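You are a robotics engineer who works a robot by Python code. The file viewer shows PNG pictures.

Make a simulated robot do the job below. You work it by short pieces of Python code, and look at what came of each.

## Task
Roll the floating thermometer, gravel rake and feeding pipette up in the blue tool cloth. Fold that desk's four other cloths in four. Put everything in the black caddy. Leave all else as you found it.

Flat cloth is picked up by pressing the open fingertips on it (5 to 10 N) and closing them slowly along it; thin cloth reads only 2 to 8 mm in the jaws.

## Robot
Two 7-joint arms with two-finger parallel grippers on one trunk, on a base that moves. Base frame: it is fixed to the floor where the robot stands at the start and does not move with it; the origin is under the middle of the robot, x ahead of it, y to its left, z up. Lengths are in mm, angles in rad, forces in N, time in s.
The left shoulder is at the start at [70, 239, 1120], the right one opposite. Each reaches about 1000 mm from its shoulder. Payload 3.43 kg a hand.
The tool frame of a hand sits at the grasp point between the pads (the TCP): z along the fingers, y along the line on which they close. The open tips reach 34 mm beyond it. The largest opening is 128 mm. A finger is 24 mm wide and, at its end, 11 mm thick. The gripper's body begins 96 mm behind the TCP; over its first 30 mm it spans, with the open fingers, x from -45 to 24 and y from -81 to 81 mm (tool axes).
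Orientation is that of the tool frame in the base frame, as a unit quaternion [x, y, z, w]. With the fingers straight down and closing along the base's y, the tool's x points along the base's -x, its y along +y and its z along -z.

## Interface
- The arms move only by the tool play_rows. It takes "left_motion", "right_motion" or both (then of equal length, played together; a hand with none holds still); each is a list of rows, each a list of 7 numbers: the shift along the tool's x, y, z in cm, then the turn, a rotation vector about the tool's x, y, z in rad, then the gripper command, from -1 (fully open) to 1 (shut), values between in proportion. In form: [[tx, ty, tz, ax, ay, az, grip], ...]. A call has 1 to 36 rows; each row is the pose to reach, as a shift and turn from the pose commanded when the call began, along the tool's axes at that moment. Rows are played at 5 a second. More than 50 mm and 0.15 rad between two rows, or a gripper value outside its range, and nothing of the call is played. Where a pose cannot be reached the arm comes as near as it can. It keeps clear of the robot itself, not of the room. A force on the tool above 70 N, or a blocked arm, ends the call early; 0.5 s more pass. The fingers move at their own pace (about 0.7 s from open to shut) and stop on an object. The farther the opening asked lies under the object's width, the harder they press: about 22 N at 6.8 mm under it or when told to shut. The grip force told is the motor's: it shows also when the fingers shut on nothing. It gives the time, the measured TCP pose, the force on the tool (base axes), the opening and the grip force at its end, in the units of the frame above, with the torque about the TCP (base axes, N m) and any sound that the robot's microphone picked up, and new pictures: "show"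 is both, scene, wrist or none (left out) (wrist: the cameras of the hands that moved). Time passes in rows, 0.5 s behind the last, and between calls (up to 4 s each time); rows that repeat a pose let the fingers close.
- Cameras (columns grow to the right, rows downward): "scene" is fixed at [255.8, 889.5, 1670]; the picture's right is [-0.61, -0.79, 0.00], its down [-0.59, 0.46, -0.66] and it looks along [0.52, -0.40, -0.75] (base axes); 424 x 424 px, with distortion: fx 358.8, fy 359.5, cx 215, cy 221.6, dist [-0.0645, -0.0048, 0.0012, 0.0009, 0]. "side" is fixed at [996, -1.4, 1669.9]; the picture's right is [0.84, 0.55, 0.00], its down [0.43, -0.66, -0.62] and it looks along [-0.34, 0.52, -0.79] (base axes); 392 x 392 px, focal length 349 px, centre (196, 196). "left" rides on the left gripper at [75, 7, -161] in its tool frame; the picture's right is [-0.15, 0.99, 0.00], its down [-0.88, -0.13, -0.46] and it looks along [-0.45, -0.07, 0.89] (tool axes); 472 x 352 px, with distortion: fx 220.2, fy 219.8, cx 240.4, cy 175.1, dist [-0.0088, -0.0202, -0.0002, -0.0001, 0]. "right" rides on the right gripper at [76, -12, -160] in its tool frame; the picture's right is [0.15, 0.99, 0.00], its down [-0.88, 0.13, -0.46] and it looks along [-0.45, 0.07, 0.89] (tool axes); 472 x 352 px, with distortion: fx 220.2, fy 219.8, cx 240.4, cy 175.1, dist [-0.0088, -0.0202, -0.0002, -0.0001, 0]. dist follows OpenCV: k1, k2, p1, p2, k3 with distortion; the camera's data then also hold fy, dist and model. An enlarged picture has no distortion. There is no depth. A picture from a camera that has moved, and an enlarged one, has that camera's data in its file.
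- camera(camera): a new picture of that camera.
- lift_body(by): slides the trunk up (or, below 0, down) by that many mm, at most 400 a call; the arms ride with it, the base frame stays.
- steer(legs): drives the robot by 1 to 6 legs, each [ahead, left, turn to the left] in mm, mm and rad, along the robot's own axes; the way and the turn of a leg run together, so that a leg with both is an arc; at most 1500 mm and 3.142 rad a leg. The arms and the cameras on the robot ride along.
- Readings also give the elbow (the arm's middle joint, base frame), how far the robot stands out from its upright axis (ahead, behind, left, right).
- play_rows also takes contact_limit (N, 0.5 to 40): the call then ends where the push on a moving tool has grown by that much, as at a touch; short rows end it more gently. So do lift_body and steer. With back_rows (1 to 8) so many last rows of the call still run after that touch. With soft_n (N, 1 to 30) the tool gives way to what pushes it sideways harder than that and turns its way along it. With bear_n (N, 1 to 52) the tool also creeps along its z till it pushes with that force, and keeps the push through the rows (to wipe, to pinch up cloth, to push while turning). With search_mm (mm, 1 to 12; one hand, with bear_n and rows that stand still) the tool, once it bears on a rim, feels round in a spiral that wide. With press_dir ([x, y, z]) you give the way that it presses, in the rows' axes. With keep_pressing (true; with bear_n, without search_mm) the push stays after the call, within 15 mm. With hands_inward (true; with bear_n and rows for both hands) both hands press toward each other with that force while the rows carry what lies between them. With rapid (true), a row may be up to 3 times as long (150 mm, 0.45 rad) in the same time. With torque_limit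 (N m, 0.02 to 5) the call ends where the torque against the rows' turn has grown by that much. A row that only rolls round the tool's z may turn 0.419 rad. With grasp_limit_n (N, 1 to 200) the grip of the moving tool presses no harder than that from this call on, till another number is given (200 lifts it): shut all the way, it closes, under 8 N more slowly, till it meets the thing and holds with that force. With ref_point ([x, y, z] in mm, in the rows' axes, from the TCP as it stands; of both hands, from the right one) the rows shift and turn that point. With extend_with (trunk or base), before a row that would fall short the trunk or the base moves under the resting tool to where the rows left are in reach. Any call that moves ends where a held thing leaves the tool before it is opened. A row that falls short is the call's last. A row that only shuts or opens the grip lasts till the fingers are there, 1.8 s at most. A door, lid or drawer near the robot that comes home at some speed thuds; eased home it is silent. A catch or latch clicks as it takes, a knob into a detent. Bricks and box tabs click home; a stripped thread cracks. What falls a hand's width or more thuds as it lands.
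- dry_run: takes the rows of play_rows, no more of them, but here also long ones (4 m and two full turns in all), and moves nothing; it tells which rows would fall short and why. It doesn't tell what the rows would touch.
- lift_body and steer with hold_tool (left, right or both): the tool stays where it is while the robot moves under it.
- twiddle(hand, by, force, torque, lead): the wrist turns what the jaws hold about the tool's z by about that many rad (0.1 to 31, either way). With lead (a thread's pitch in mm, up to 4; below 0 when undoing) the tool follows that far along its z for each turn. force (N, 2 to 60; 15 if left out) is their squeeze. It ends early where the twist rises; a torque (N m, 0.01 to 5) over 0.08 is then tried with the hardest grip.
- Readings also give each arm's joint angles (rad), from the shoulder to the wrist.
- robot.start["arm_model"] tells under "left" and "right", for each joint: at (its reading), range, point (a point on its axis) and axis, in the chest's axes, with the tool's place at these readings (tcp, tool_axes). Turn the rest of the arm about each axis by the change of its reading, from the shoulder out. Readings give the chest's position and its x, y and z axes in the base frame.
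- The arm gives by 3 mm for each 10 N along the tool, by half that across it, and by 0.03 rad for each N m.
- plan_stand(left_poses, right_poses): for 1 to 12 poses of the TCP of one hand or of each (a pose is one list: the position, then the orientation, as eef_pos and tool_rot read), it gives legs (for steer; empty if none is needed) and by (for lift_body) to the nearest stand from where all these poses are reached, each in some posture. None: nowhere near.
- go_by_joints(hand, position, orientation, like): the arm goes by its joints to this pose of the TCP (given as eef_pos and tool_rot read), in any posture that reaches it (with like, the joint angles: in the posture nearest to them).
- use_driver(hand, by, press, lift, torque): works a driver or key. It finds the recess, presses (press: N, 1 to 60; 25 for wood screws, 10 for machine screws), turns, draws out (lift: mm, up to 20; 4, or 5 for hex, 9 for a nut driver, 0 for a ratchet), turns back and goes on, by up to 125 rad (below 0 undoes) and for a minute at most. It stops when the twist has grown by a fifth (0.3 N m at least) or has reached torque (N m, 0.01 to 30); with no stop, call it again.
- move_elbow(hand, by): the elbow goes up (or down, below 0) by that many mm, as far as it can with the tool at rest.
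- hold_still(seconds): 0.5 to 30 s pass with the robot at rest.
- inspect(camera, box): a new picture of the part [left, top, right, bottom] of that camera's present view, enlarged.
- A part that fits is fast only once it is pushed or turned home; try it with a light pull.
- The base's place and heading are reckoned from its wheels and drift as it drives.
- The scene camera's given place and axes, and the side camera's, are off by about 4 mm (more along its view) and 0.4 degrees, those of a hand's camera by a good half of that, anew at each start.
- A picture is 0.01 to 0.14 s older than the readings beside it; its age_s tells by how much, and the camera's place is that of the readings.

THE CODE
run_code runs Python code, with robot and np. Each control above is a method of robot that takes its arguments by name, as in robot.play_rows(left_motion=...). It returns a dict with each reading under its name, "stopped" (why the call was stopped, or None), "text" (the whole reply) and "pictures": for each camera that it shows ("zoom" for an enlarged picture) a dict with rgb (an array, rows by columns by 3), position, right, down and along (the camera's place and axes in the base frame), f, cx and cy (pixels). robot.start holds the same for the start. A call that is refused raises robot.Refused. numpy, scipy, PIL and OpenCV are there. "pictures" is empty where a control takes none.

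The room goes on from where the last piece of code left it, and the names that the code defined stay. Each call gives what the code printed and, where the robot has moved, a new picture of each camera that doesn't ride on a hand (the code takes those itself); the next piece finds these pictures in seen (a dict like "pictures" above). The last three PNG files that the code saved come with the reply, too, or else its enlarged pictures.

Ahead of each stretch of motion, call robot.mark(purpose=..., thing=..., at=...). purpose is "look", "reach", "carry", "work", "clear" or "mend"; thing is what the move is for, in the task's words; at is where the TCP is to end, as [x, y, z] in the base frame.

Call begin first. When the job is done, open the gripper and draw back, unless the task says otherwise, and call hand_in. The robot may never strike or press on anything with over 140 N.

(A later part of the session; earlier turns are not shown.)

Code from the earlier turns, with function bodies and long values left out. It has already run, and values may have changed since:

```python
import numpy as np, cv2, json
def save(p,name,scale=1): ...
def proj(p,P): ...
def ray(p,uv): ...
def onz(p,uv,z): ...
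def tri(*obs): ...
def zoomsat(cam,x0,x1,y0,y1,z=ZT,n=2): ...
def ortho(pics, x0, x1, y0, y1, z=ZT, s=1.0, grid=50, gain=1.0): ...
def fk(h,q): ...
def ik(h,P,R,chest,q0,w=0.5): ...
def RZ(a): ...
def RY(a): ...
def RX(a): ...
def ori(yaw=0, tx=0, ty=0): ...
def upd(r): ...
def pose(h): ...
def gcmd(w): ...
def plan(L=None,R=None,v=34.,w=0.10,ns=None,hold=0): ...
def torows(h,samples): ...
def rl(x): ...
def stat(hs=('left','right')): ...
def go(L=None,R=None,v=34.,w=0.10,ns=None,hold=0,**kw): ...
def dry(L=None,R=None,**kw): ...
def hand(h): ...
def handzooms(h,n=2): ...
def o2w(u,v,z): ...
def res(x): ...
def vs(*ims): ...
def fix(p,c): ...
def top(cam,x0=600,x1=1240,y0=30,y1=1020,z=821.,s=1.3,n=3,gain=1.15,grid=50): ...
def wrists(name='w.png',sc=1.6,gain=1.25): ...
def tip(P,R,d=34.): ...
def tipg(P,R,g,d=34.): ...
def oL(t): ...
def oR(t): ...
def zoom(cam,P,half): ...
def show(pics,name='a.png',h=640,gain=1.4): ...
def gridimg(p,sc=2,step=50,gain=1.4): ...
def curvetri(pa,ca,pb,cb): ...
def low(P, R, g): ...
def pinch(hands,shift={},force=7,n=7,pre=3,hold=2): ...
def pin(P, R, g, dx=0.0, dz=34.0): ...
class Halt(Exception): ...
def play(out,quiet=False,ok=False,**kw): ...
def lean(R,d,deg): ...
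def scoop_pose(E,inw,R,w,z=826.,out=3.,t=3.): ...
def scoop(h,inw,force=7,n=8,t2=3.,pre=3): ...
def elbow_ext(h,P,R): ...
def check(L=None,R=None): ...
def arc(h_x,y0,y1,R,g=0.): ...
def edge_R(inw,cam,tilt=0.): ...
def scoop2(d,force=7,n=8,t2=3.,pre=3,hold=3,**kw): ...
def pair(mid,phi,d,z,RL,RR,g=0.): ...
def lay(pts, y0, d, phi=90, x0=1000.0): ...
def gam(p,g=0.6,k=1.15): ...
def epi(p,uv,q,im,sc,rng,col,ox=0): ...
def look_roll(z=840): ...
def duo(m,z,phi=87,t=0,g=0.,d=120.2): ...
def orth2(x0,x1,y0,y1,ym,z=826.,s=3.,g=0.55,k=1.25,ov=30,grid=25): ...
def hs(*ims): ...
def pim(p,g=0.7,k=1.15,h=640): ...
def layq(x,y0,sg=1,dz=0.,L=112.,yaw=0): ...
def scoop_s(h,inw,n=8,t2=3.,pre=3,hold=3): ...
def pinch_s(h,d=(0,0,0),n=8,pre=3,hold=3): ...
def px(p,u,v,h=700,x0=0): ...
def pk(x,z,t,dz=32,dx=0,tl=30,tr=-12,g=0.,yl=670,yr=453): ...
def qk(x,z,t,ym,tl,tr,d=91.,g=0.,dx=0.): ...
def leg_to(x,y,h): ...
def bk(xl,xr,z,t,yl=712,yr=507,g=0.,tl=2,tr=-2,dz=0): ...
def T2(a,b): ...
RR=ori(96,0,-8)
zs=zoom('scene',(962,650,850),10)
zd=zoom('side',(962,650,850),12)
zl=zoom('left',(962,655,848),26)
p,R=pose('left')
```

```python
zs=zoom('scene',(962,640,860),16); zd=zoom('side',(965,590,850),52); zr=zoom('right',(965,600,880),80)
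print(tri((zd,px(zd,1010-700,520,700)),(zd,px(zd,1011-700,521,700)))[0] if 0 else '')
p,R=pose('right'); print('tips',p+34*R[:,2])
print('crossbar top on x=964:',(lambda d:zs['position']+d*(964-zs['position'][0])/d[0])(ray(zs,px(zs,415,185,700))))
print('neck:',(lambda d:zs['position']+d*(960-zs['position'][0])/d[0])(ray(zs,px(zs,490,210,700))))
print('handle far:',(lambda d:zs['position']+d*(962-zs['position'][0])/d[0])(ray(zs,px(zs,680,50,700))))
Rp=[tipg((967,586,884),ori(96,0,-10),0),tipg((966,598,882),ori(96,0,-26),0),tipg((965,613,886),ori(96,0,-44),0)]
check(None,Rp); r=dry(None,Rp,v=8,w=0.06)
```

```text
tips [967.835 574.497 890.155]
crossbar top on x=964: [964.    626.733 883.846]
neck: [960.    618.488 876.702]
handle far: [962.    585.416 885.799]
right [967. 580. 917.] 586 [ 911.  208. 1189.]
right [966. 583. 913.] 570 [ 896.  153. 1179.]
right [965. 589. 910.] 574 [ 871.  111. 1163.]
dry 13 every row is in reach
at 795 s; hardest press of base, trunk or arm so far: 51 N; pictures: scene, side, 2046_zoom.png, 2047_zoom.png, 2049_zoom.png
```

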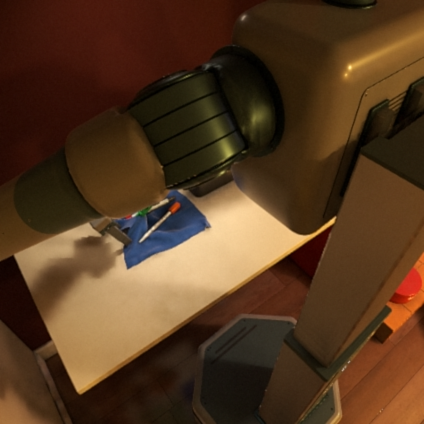

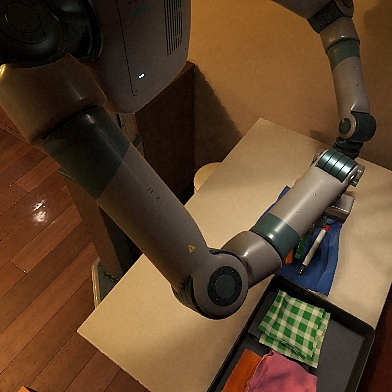

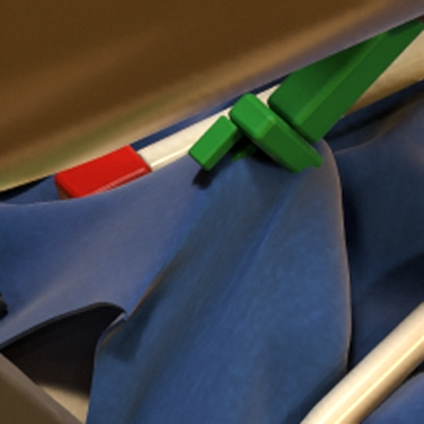

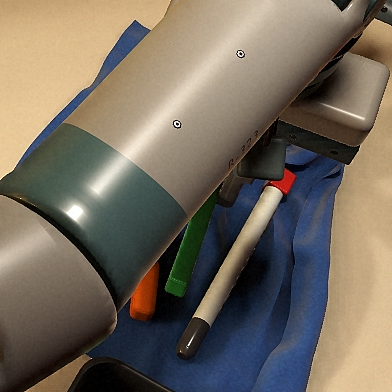

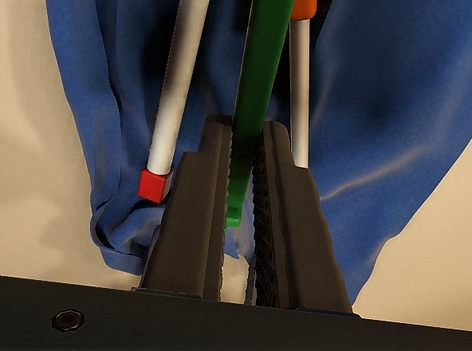

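```python
Rp=[tipg((967,586,884),ori(96,0,-10),0),tipg((966,600,884),ori(96,0,-24),0),tipg((965,615,890),ori(96,0,-39),0)]
r=go(None,Rp,v=8,w=0.06)
stat(['left'])
show([gam(zoom('scene',(962,660,885),18),0.55,1.15),gam(zoom('left',(958,675,860),70),0.5,1.2)],'c.png',h=700,gain=1.)
```

```text
right pos [967.9 587.8 918.1] z [ 0.    0.61 -0.79] F [-1.2, -0.2, -2.4] gap 11.2 gF 22.1 elb [825.0, 135.0, 1112.0] q [ 0.65  0.33 -1.2   1.68  0.97 -1.01 -0.54]
left pos [961.5 709.4 856.9] z [ 0.   -0.36 -0.93] F [1.2, -5.4, 23.1] gap 58.0 gF 0.0 elb [756.0, 1016.0, 1234.0] q [ 0.86  0.83 -1.56  1.69  1.29 -0.86 -0.8 ]
at 798 s; hardest press of base, trunk or arm so far: 51 N; pictures: scene, side, c.png
```

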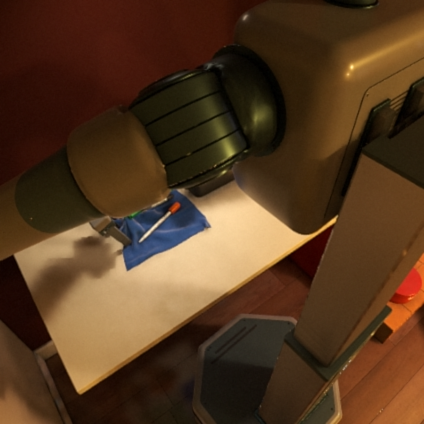

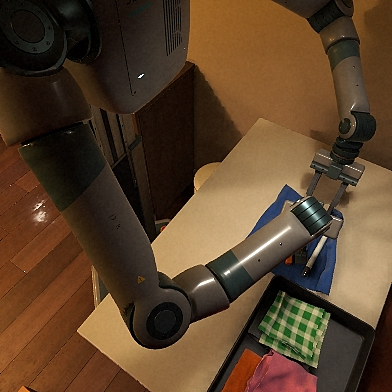

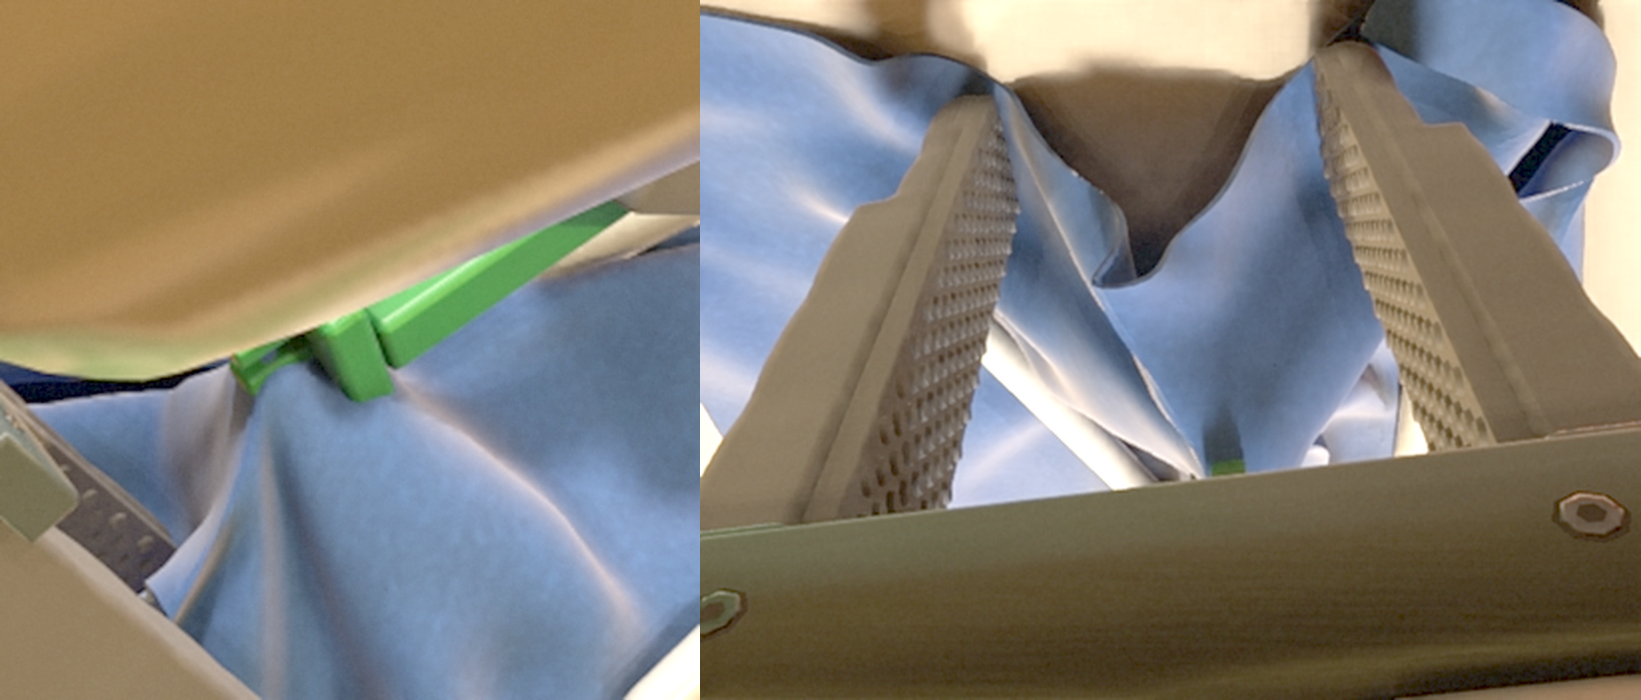

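```python
r=go(None,[tipg((966,619,904),ori(96,0,-41),0),tipg((966,620,920),ori(96,0,-44),0)],v=5,w=0.03,contact_limit=8)
stat(['left'])
show([gam(zoom('side',(962,660,885),30),0.55,1.15),gam(zoom('left',(958,675,860),70),0.5,1.2)],'c.png',h=700,gain=1.)
show([gam(zoom('right',(962,650,890),70),0.5,1.2),gam(zoom('scene',(962,650,870),26),0.55,1.15)],'d.png',h=700,gain=1.)
```

```text
right pos [965.4 595.5 944.9] z [ 0.    0.7  -0.71] F [-0.8, 0.7, -6.0] gap 10.8 gF 21.7 elb [818.0, 124.0, 1109.0] q [ 0.62  0.35 -1.16  1.72  1.03 -0.94 -0.57]
left pos [961.4 709.6 856.9] z [ 0.   -0.36 -0.93] F [0.5, -5.0, 23.5] gap 57.7 gF 0.1 elb [756.0, 1016.0, 1234.0] q [ 0.86  0.83 -1.56  1.69  1.29 -0.86 -0.8 ]
at 803 s; hardest press of base, trunk or arm so far: 51 N; pictures: scene, side, c.png, d.png
```

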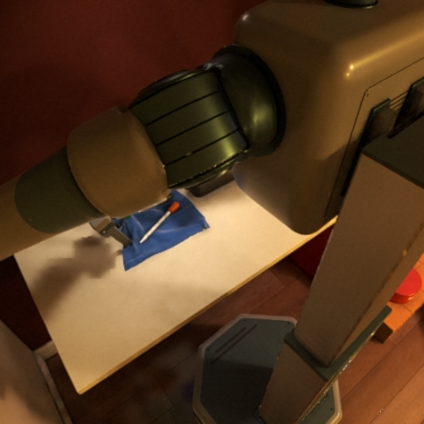

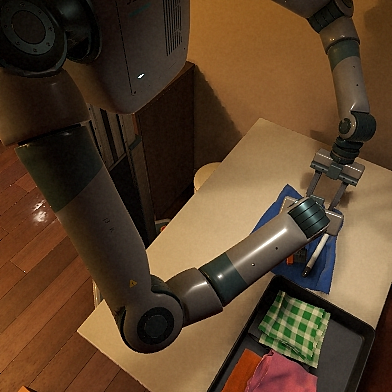

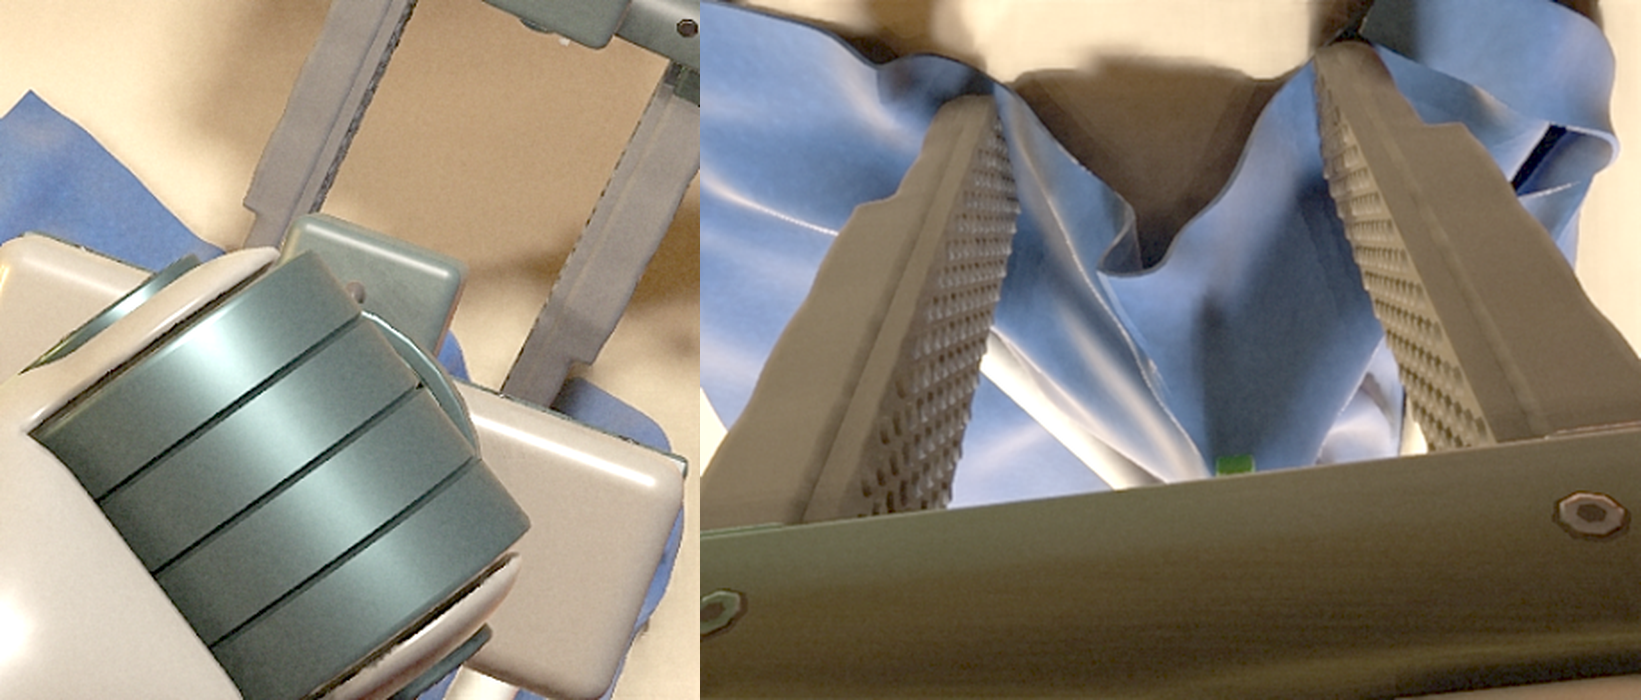

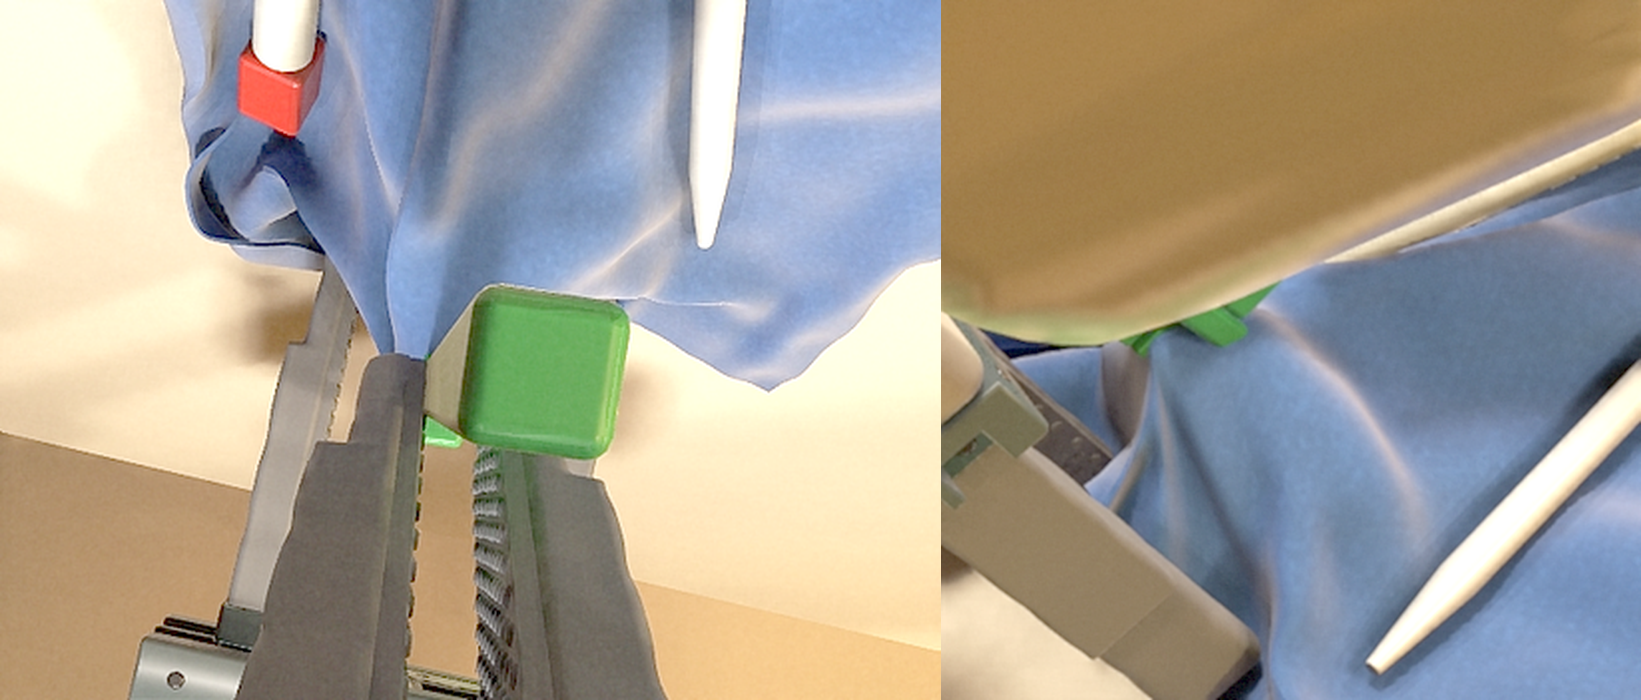

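```python
def rr(tx,ty): return RY(tx)@ori(96,0,ty)
Rp=[tipg((958,621,906),rr(14,-44),0),tipg((940,622,897),rr(32,-44),0)]
Rq=[tipg((926,622,896),rr(36,-44),0),tipg((916,622,896),rr(38,-44),0)]
check(None,Rp+Rq); r=dry(None,Rp+Rq,v=8,w=0.06)
if 'every row' in r['text']:
    go(None,Rp,v=8,w=0.07)
    r=go(None,Rq,v=5,w=0.03,contact_limit=10)
    stat(['left'])
    show([gam(zoom('scene',(930,655,870),26),0.55,1.15),gam(zoom('left',(950,675,860),80),0.5,1.2)],'c.png',h=700,gain=1.)
```

```text
right [964. 597. 930.] 598 [ 891.  127. 1182.]
right [953. 598. 918.] 645 [ 894.  153. 1177.]
right [940. 598. 916.] 648 [ 891.  155. 1172.]
right [931. 598. 915.] 647 [ 888.  155. 1169.]
dry 15 every row is in reach
right pos [953.5 598.8 918.4] z [-0.38  0.7  -0.61] F [2.6, 0.4, -0.2] gap 10.8 gF 21.8 elb [834.0, 169.0, 1111.0] q [ 0.66  0.24 -1.1   1.35  1.56 -1.15 -0.7 ]
right pos [932.5 598.5 916. ] z [-0.43  0.7  -0.57] F [5.0, 1.2, -3.7] gap 11.2 gF 21.9 elb [827.0, 171.0, 1105.0] q [ 0.64  0.24 -1.1   1.34  1.61 -1.19 -0.66]
left pos [960.2 710.7 856.9] z [-0.   -0.35 -0.93] F [-1.6, -3.2, 24.3] gap 57.7 gF 0.1 elb [756.0, 1016.0, 1235.0] q [ 0.86  0.84 -1.56  1.69  1.29 -0.87 -0.8 ]
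at 813 s; hardest press of base, trunk or arm so far: 51 N; pictures: scene, side, c.png
```

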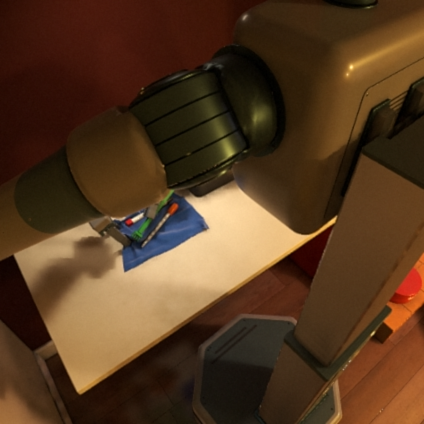

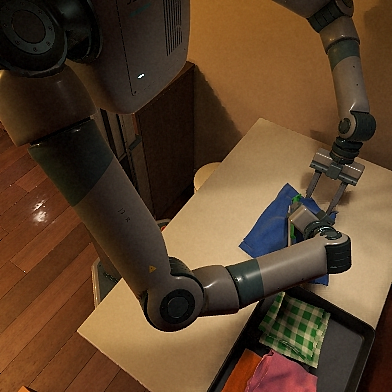

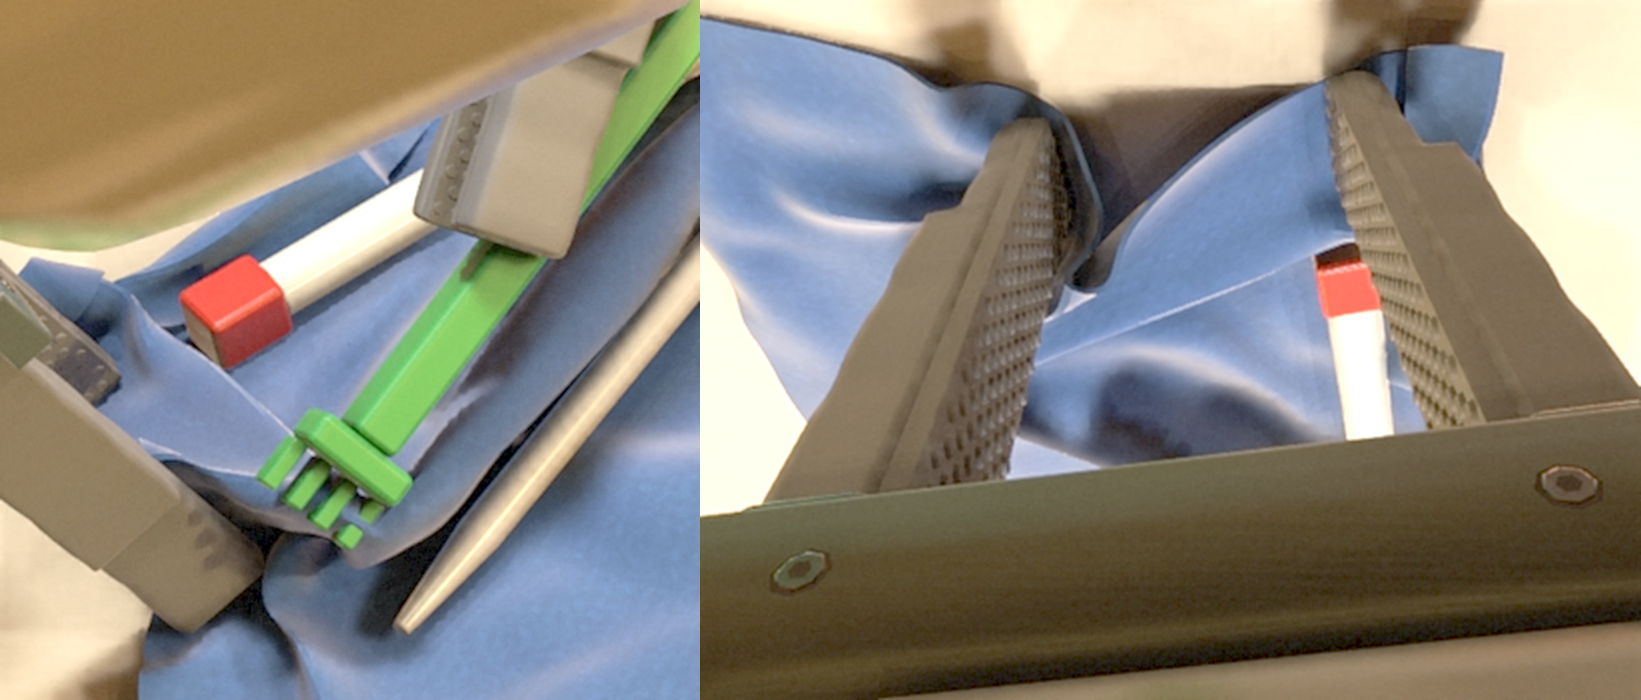

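```python
r=go(None,[tipg((924,604,900),rr(38,-44),0),tipg((934,586,906),rr(38,-44),0)],v=7,w=0.03,contact_limit=8)
stat(['left'])
show([gam(zoom('scene',(940,640,865),30),0.55,1.15),gam(zoom('left',(950,675,860),80),0.5,1.2)],'c.png',h=700,gain=1.)
```

```text
> stopped in row 7 (right hand): the force on the tool changed by as much as was asked; the commanded pose now lies on the row's line, as far along as the tool got
right pos [946.2 568.9 921.3] z [-0.43  0.7  -0.56] F [3.6, 5.1, -5.0] gap 11.2 gF 22.0 elb [827.0, 150.0, 1109.0] q [ 0.64  0.29 -1.07  1.35  1.64 -1.22 -0.69]
left pos [959.9 710.5 856.9] z [-0.   -0.36 -0.93] F [-2.1, -4.4, 24.7] gap 58.0 gF 0.1 elb [756.0, 1016.0, 1235.0] q [ 0.86  0.84 -1.56  1.69  1.29 -0.87 -0.8 ]
at 822 s; hardest press of base, trunk or arm so far: 51 N; pictures: scene, side, c.png
```

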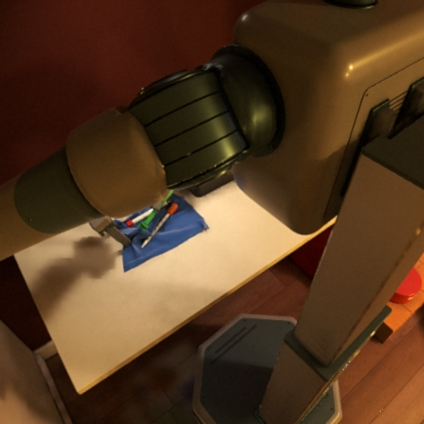

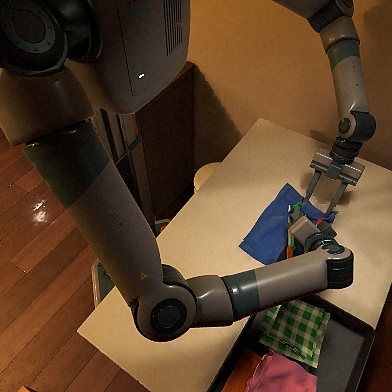

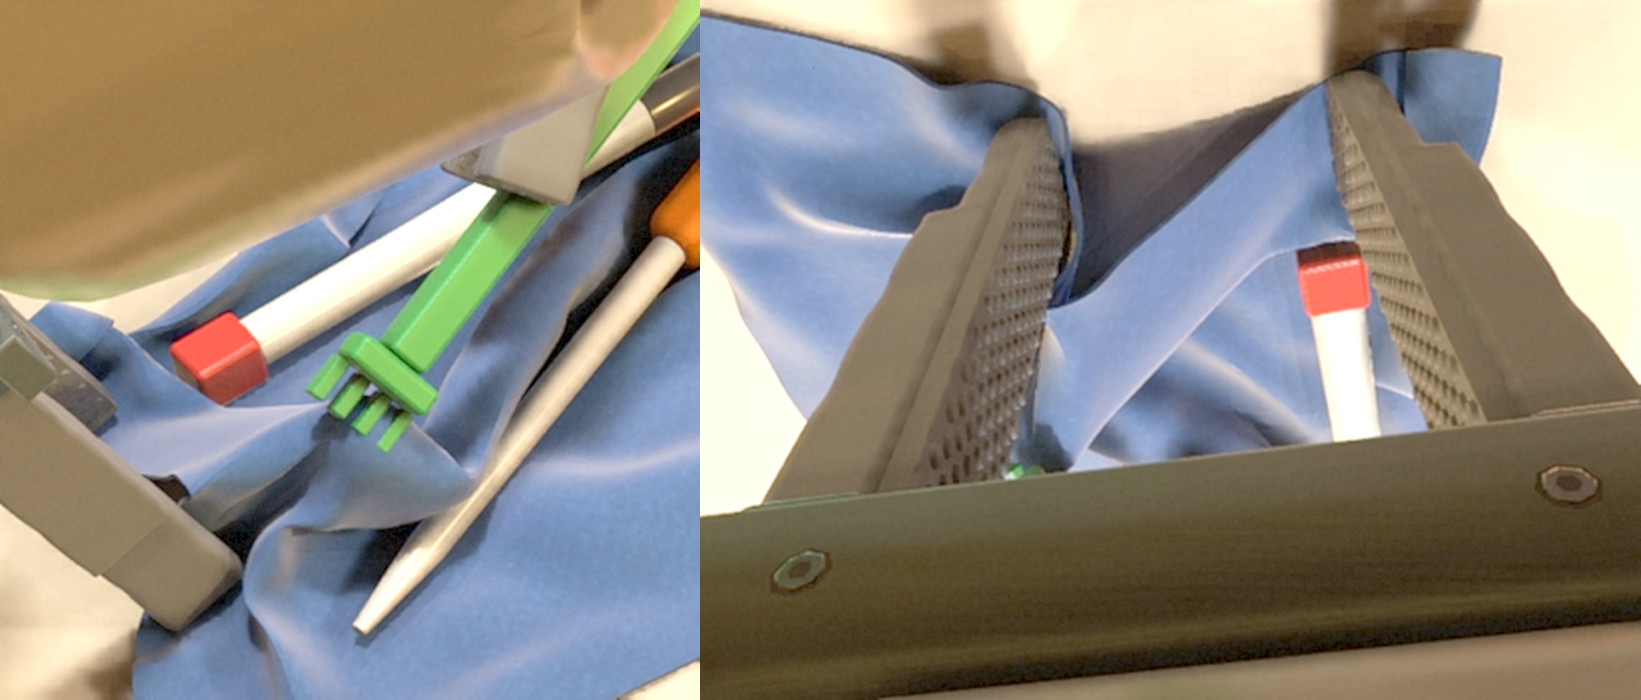

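```python
zs=zoom('scene',(925,630,878),9); zd=zoom('side',(925,635,878),12); zr=zoom('right',(925,632,878),40)
show([gam(zs,0.55,1.15),gam(zd,0.5,1.15)],'c.png',h=760,gain=1.)
show([gam(zr,0.5,1.2),gam(zoom('side',(945,620,860),40),0.55,1.15)],'d.png',h=700,gain=1.)
```

```text
at 828 s; hardest press of base, trunk or arm so far: 51 N; pictures: c.png, d.png
```

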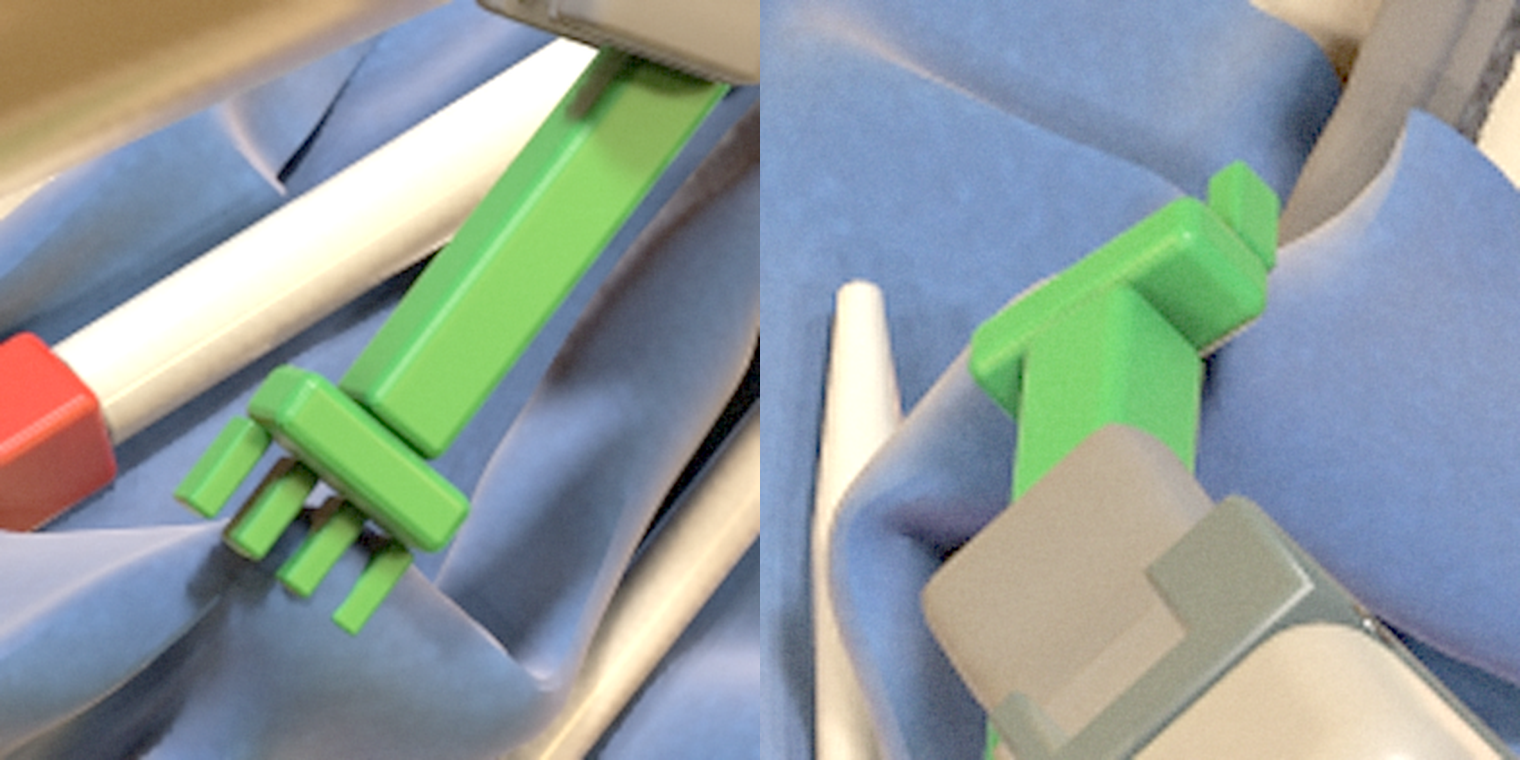

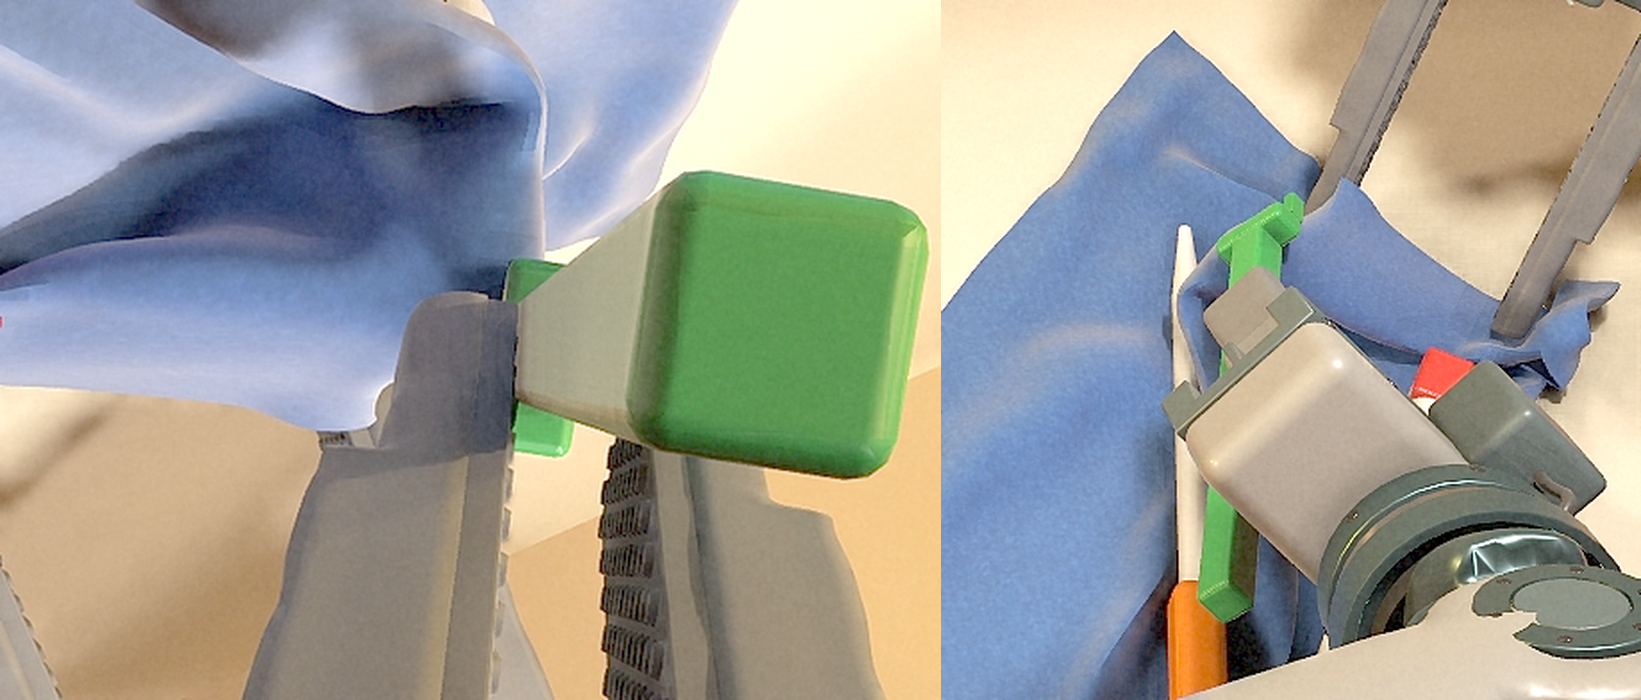

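```python
p,R=pose('right'); t0=p+34*R[:,2]; print(t0)
r=go(None,[tipg(t0+[2,-10,6],rr(38,-44),0),tipg(t0+[5,-22,12],rr(38,-44),0)],v=4,w=0.03,contact_limit=12)
stat(['left'])
show([gam(zoom('scene',(940,630,870),30),0.55,1.15),gam(zoom('side',(945,620,860),40),0.55,1.15)],'c.png',h=700,gain=1.)
```

```text
[931.493 592.812 902.119]
right pos [950.9 546.7 934.7] z [-0.46  0.69 -0.56] F [2.8, 3.5, -2.9] gap 11.2 gF 21.5 elb [831.0, 136.0, 1117.0] q [ 0.65  0.32 -1.05  1.37  1.68 -1.28 -0.71]
left pos [959.6 710.3 856.9] z [-0.   -0.35 -0.93] F [-2.1, -3.9, 24.9] gap 58.0 gF 0.1 elb [756.0, 1016.0, 1235.0] q [ 0.86  0.84 -1.56  1.69  1.29 -0.87 -0.8 ]
at 835 s; hardest press of base, trunk or arm so far: 51 N; pictures: scene, side, c.png
```

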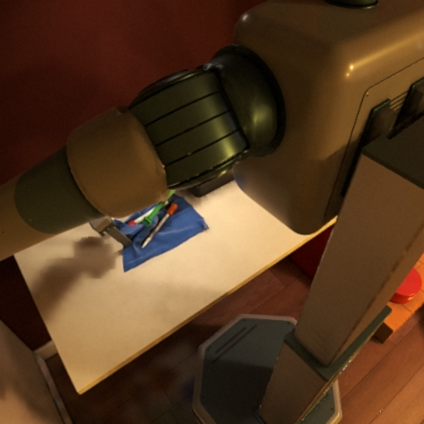

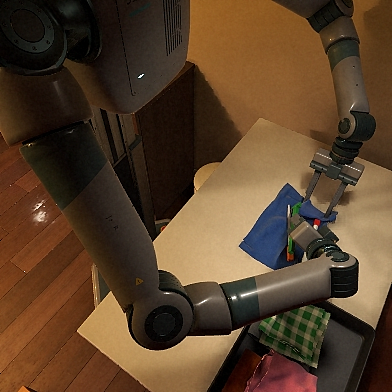

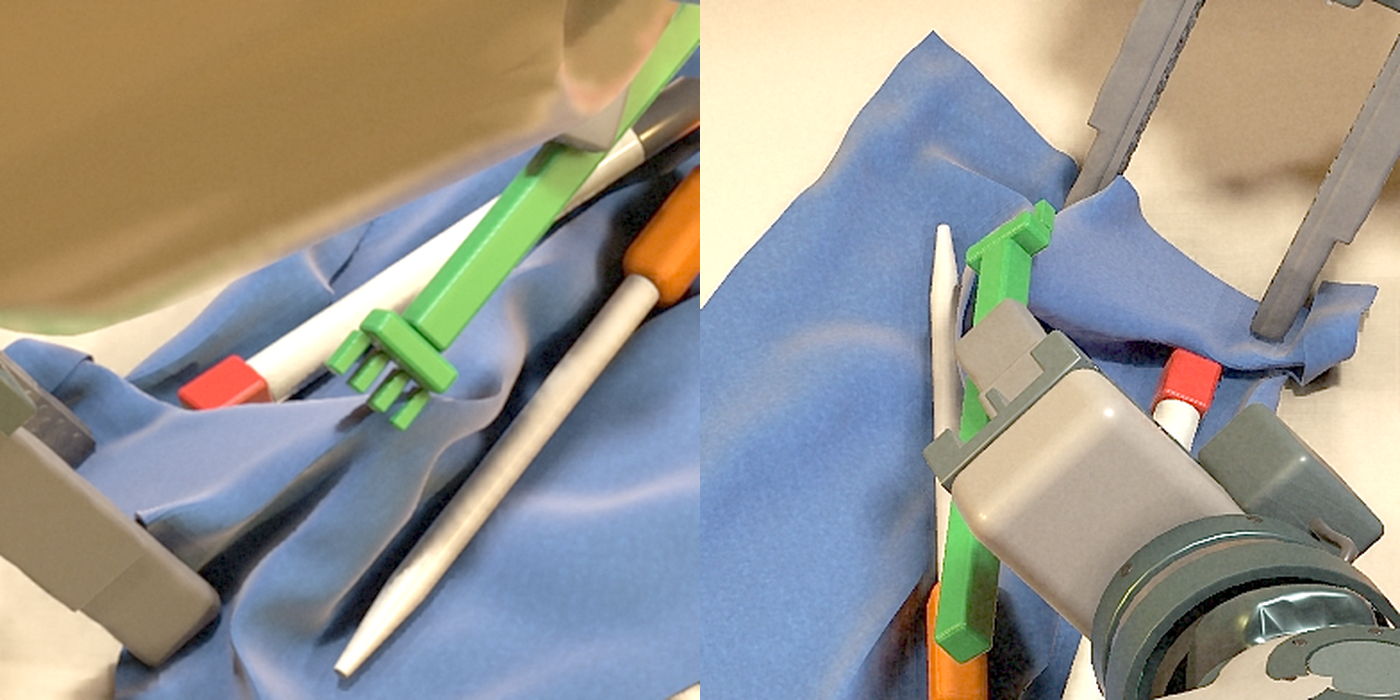

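```python
p,R=pose('right'); t0=p+34*R[:,2]; print(t0)
r=go(None,[tipg(t0+[1,-9,7],rr(38,-44),0),tipg(t0+[2,-19,15],rr(38,-44),0)],v=4,w=0.03,contact_limit=13)
stat(['left'])
show([gam(zoom('scene',(940,625,875),30),0.55,1.15),gam(zoom('side',(945,620,860),40),0.55,1.15)],'c.png',h=700,gain=1.)
show([gam(zoom('scene',(927,605,895),11),0.55,1.15),gam(zoom('right',(927,605,895),50),0.55,1.15)],'d.png',h=700,gain=1.)
```

```text
[935.268 570.088 915.604]
right pos [952.8 528.2 949.1] z [-0.44  0.69 -0.57] F [2.0, 5.3, -5.7] gap 11.2 gF 21.7 elb [829.0, 115.0, 1121.0] q [ 0.65  0.37 -1.04  1.44  1.68 -1.28 -0.66]
left pos [959.7 710.3 856.9] z [-0.   -0.36 -0.93] F [-2.8, -4.3, 24.5] gap 58.0 gF 0.0 elb [756.0, 1016.0, 1234.0] q [ 0.86  0.84 -1.56  1.69  1.29 -0.87 -0.8 ]
at 842 s; hardest press of base, trunk or arm so far: 51 N; pictures: scene, side, c.png, d.png
```

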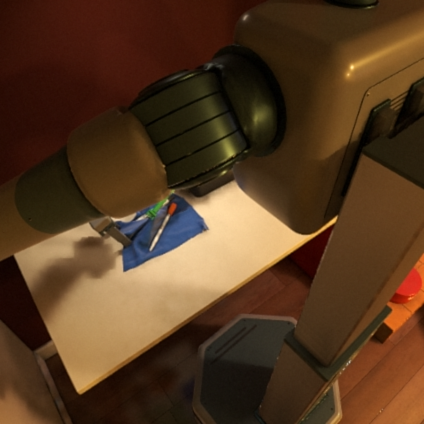

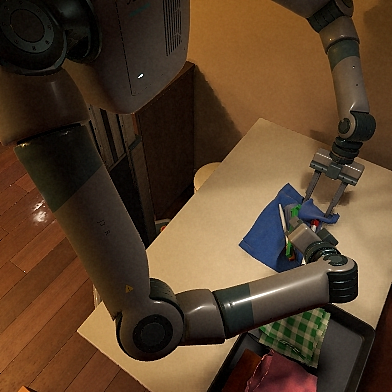

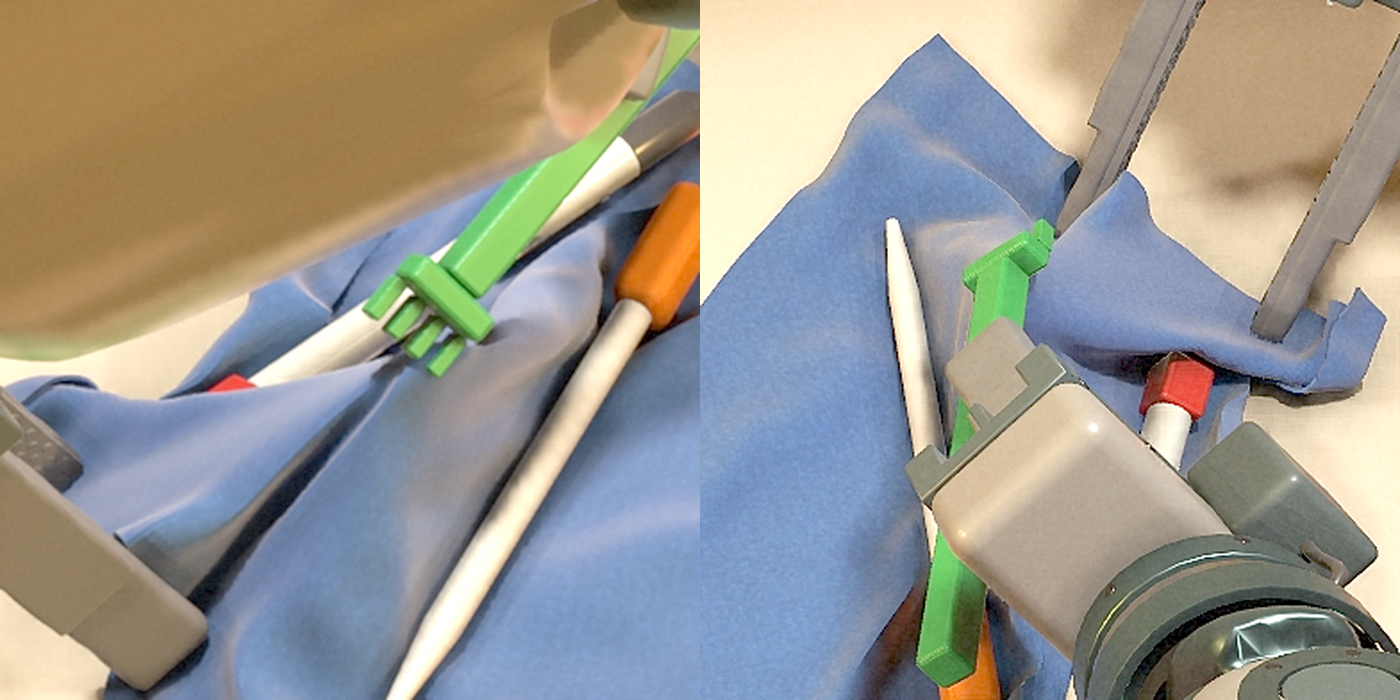

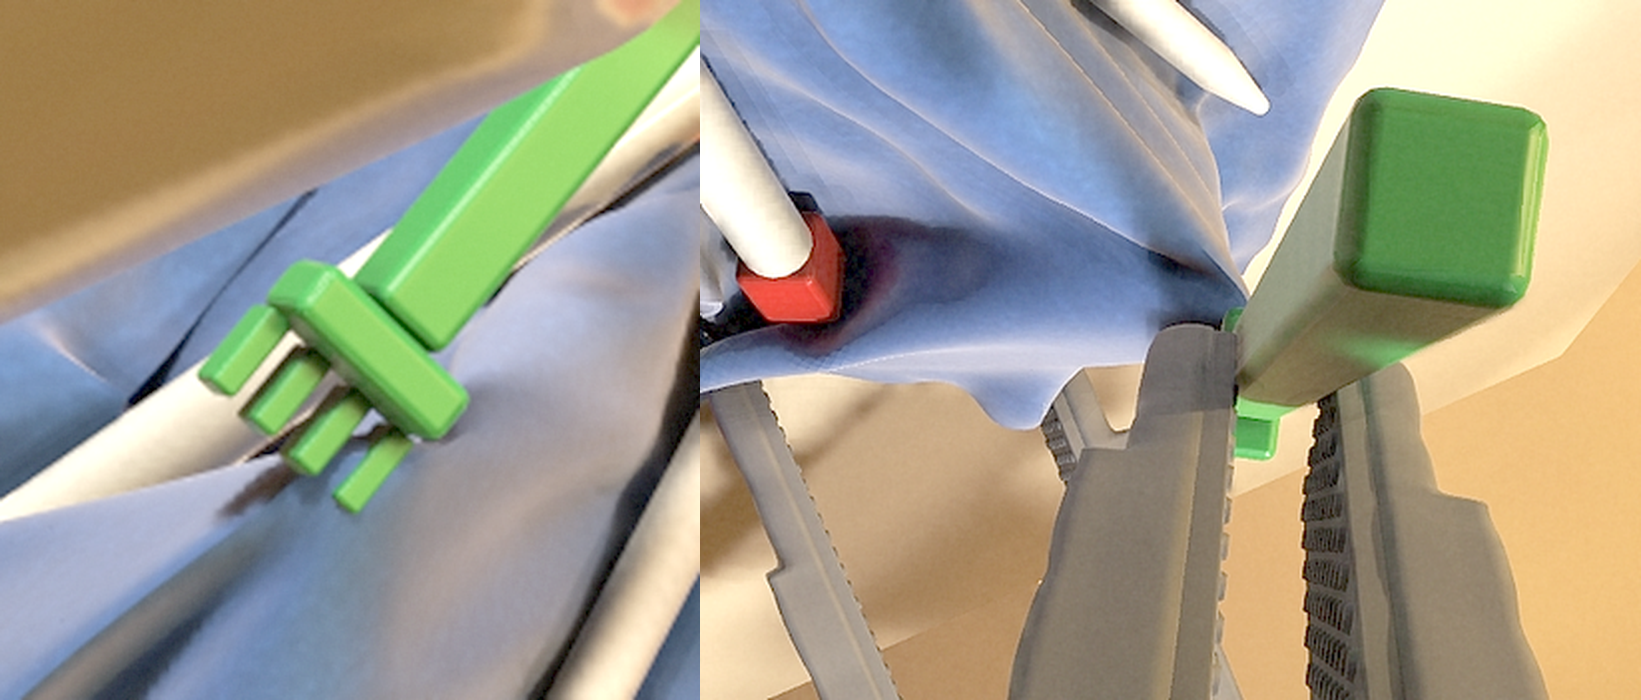

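```python
Rp=[tipg((948,553,925),rr(20,-40),0),tipg((962,553,924),rr(2,-34),0)]
go(None,Rp,v=8,w=0.07)
r=go(None,[tipg((963,542,931),rr(0,-34),0),tipg((965,524,942),rr(0,-34),0)],v=4,w=0.03,contact_limit=14)
stat(['left'])
show([gam(zoom('scene',(950,620,875),34),0.55,1.15),gam(zoom('side',(955,610,860),46),0.55,1.15)],'c.png',h=700,gain=1.)
show([gam(zoom('left',(950,660,860),90),0.55,1.15),gam(zoom('right',(955,600,890),70),0.55,1.15)],'d.png',h=600,gain=1.)
```

```text
right pos [963.9 533.5 953.3] z [-0.04  0.56 -0.83] F [-0.5, 0.1, -2.6] gap 10.8 gF 21.9 elb [833.0, 94.0, 1134.0] q [ 0.69  0.43 -1.17  1.81  1.05 -1.15 -0.5 ]
right pos [964.7 505.4 968.5] z [-0.    0.56 -0.83] F [-0.8, 1.9, -1.1] gap 10.8 gF 22.1 elb [826.0, 65.0, 1142.0] q [ 0.68  0.5  -1.15  1.89  1.04 -1.14 -0.49]
left pos [959.7 710.3 856.9] z [ 0.   -0.35 -0.94] F [-2.1, -3.3, 24.4] gap 58.0 gF 0.1 elb [756.0, 1016.0, 1234.0] q [ 0.86  0.83 -1.56  1.69  1.29 -0.87 -0.8 ]
at 848 s; hardest press of base, trunk or arm so far: 51 N; pictures: scene, side, c.png, d.png
```

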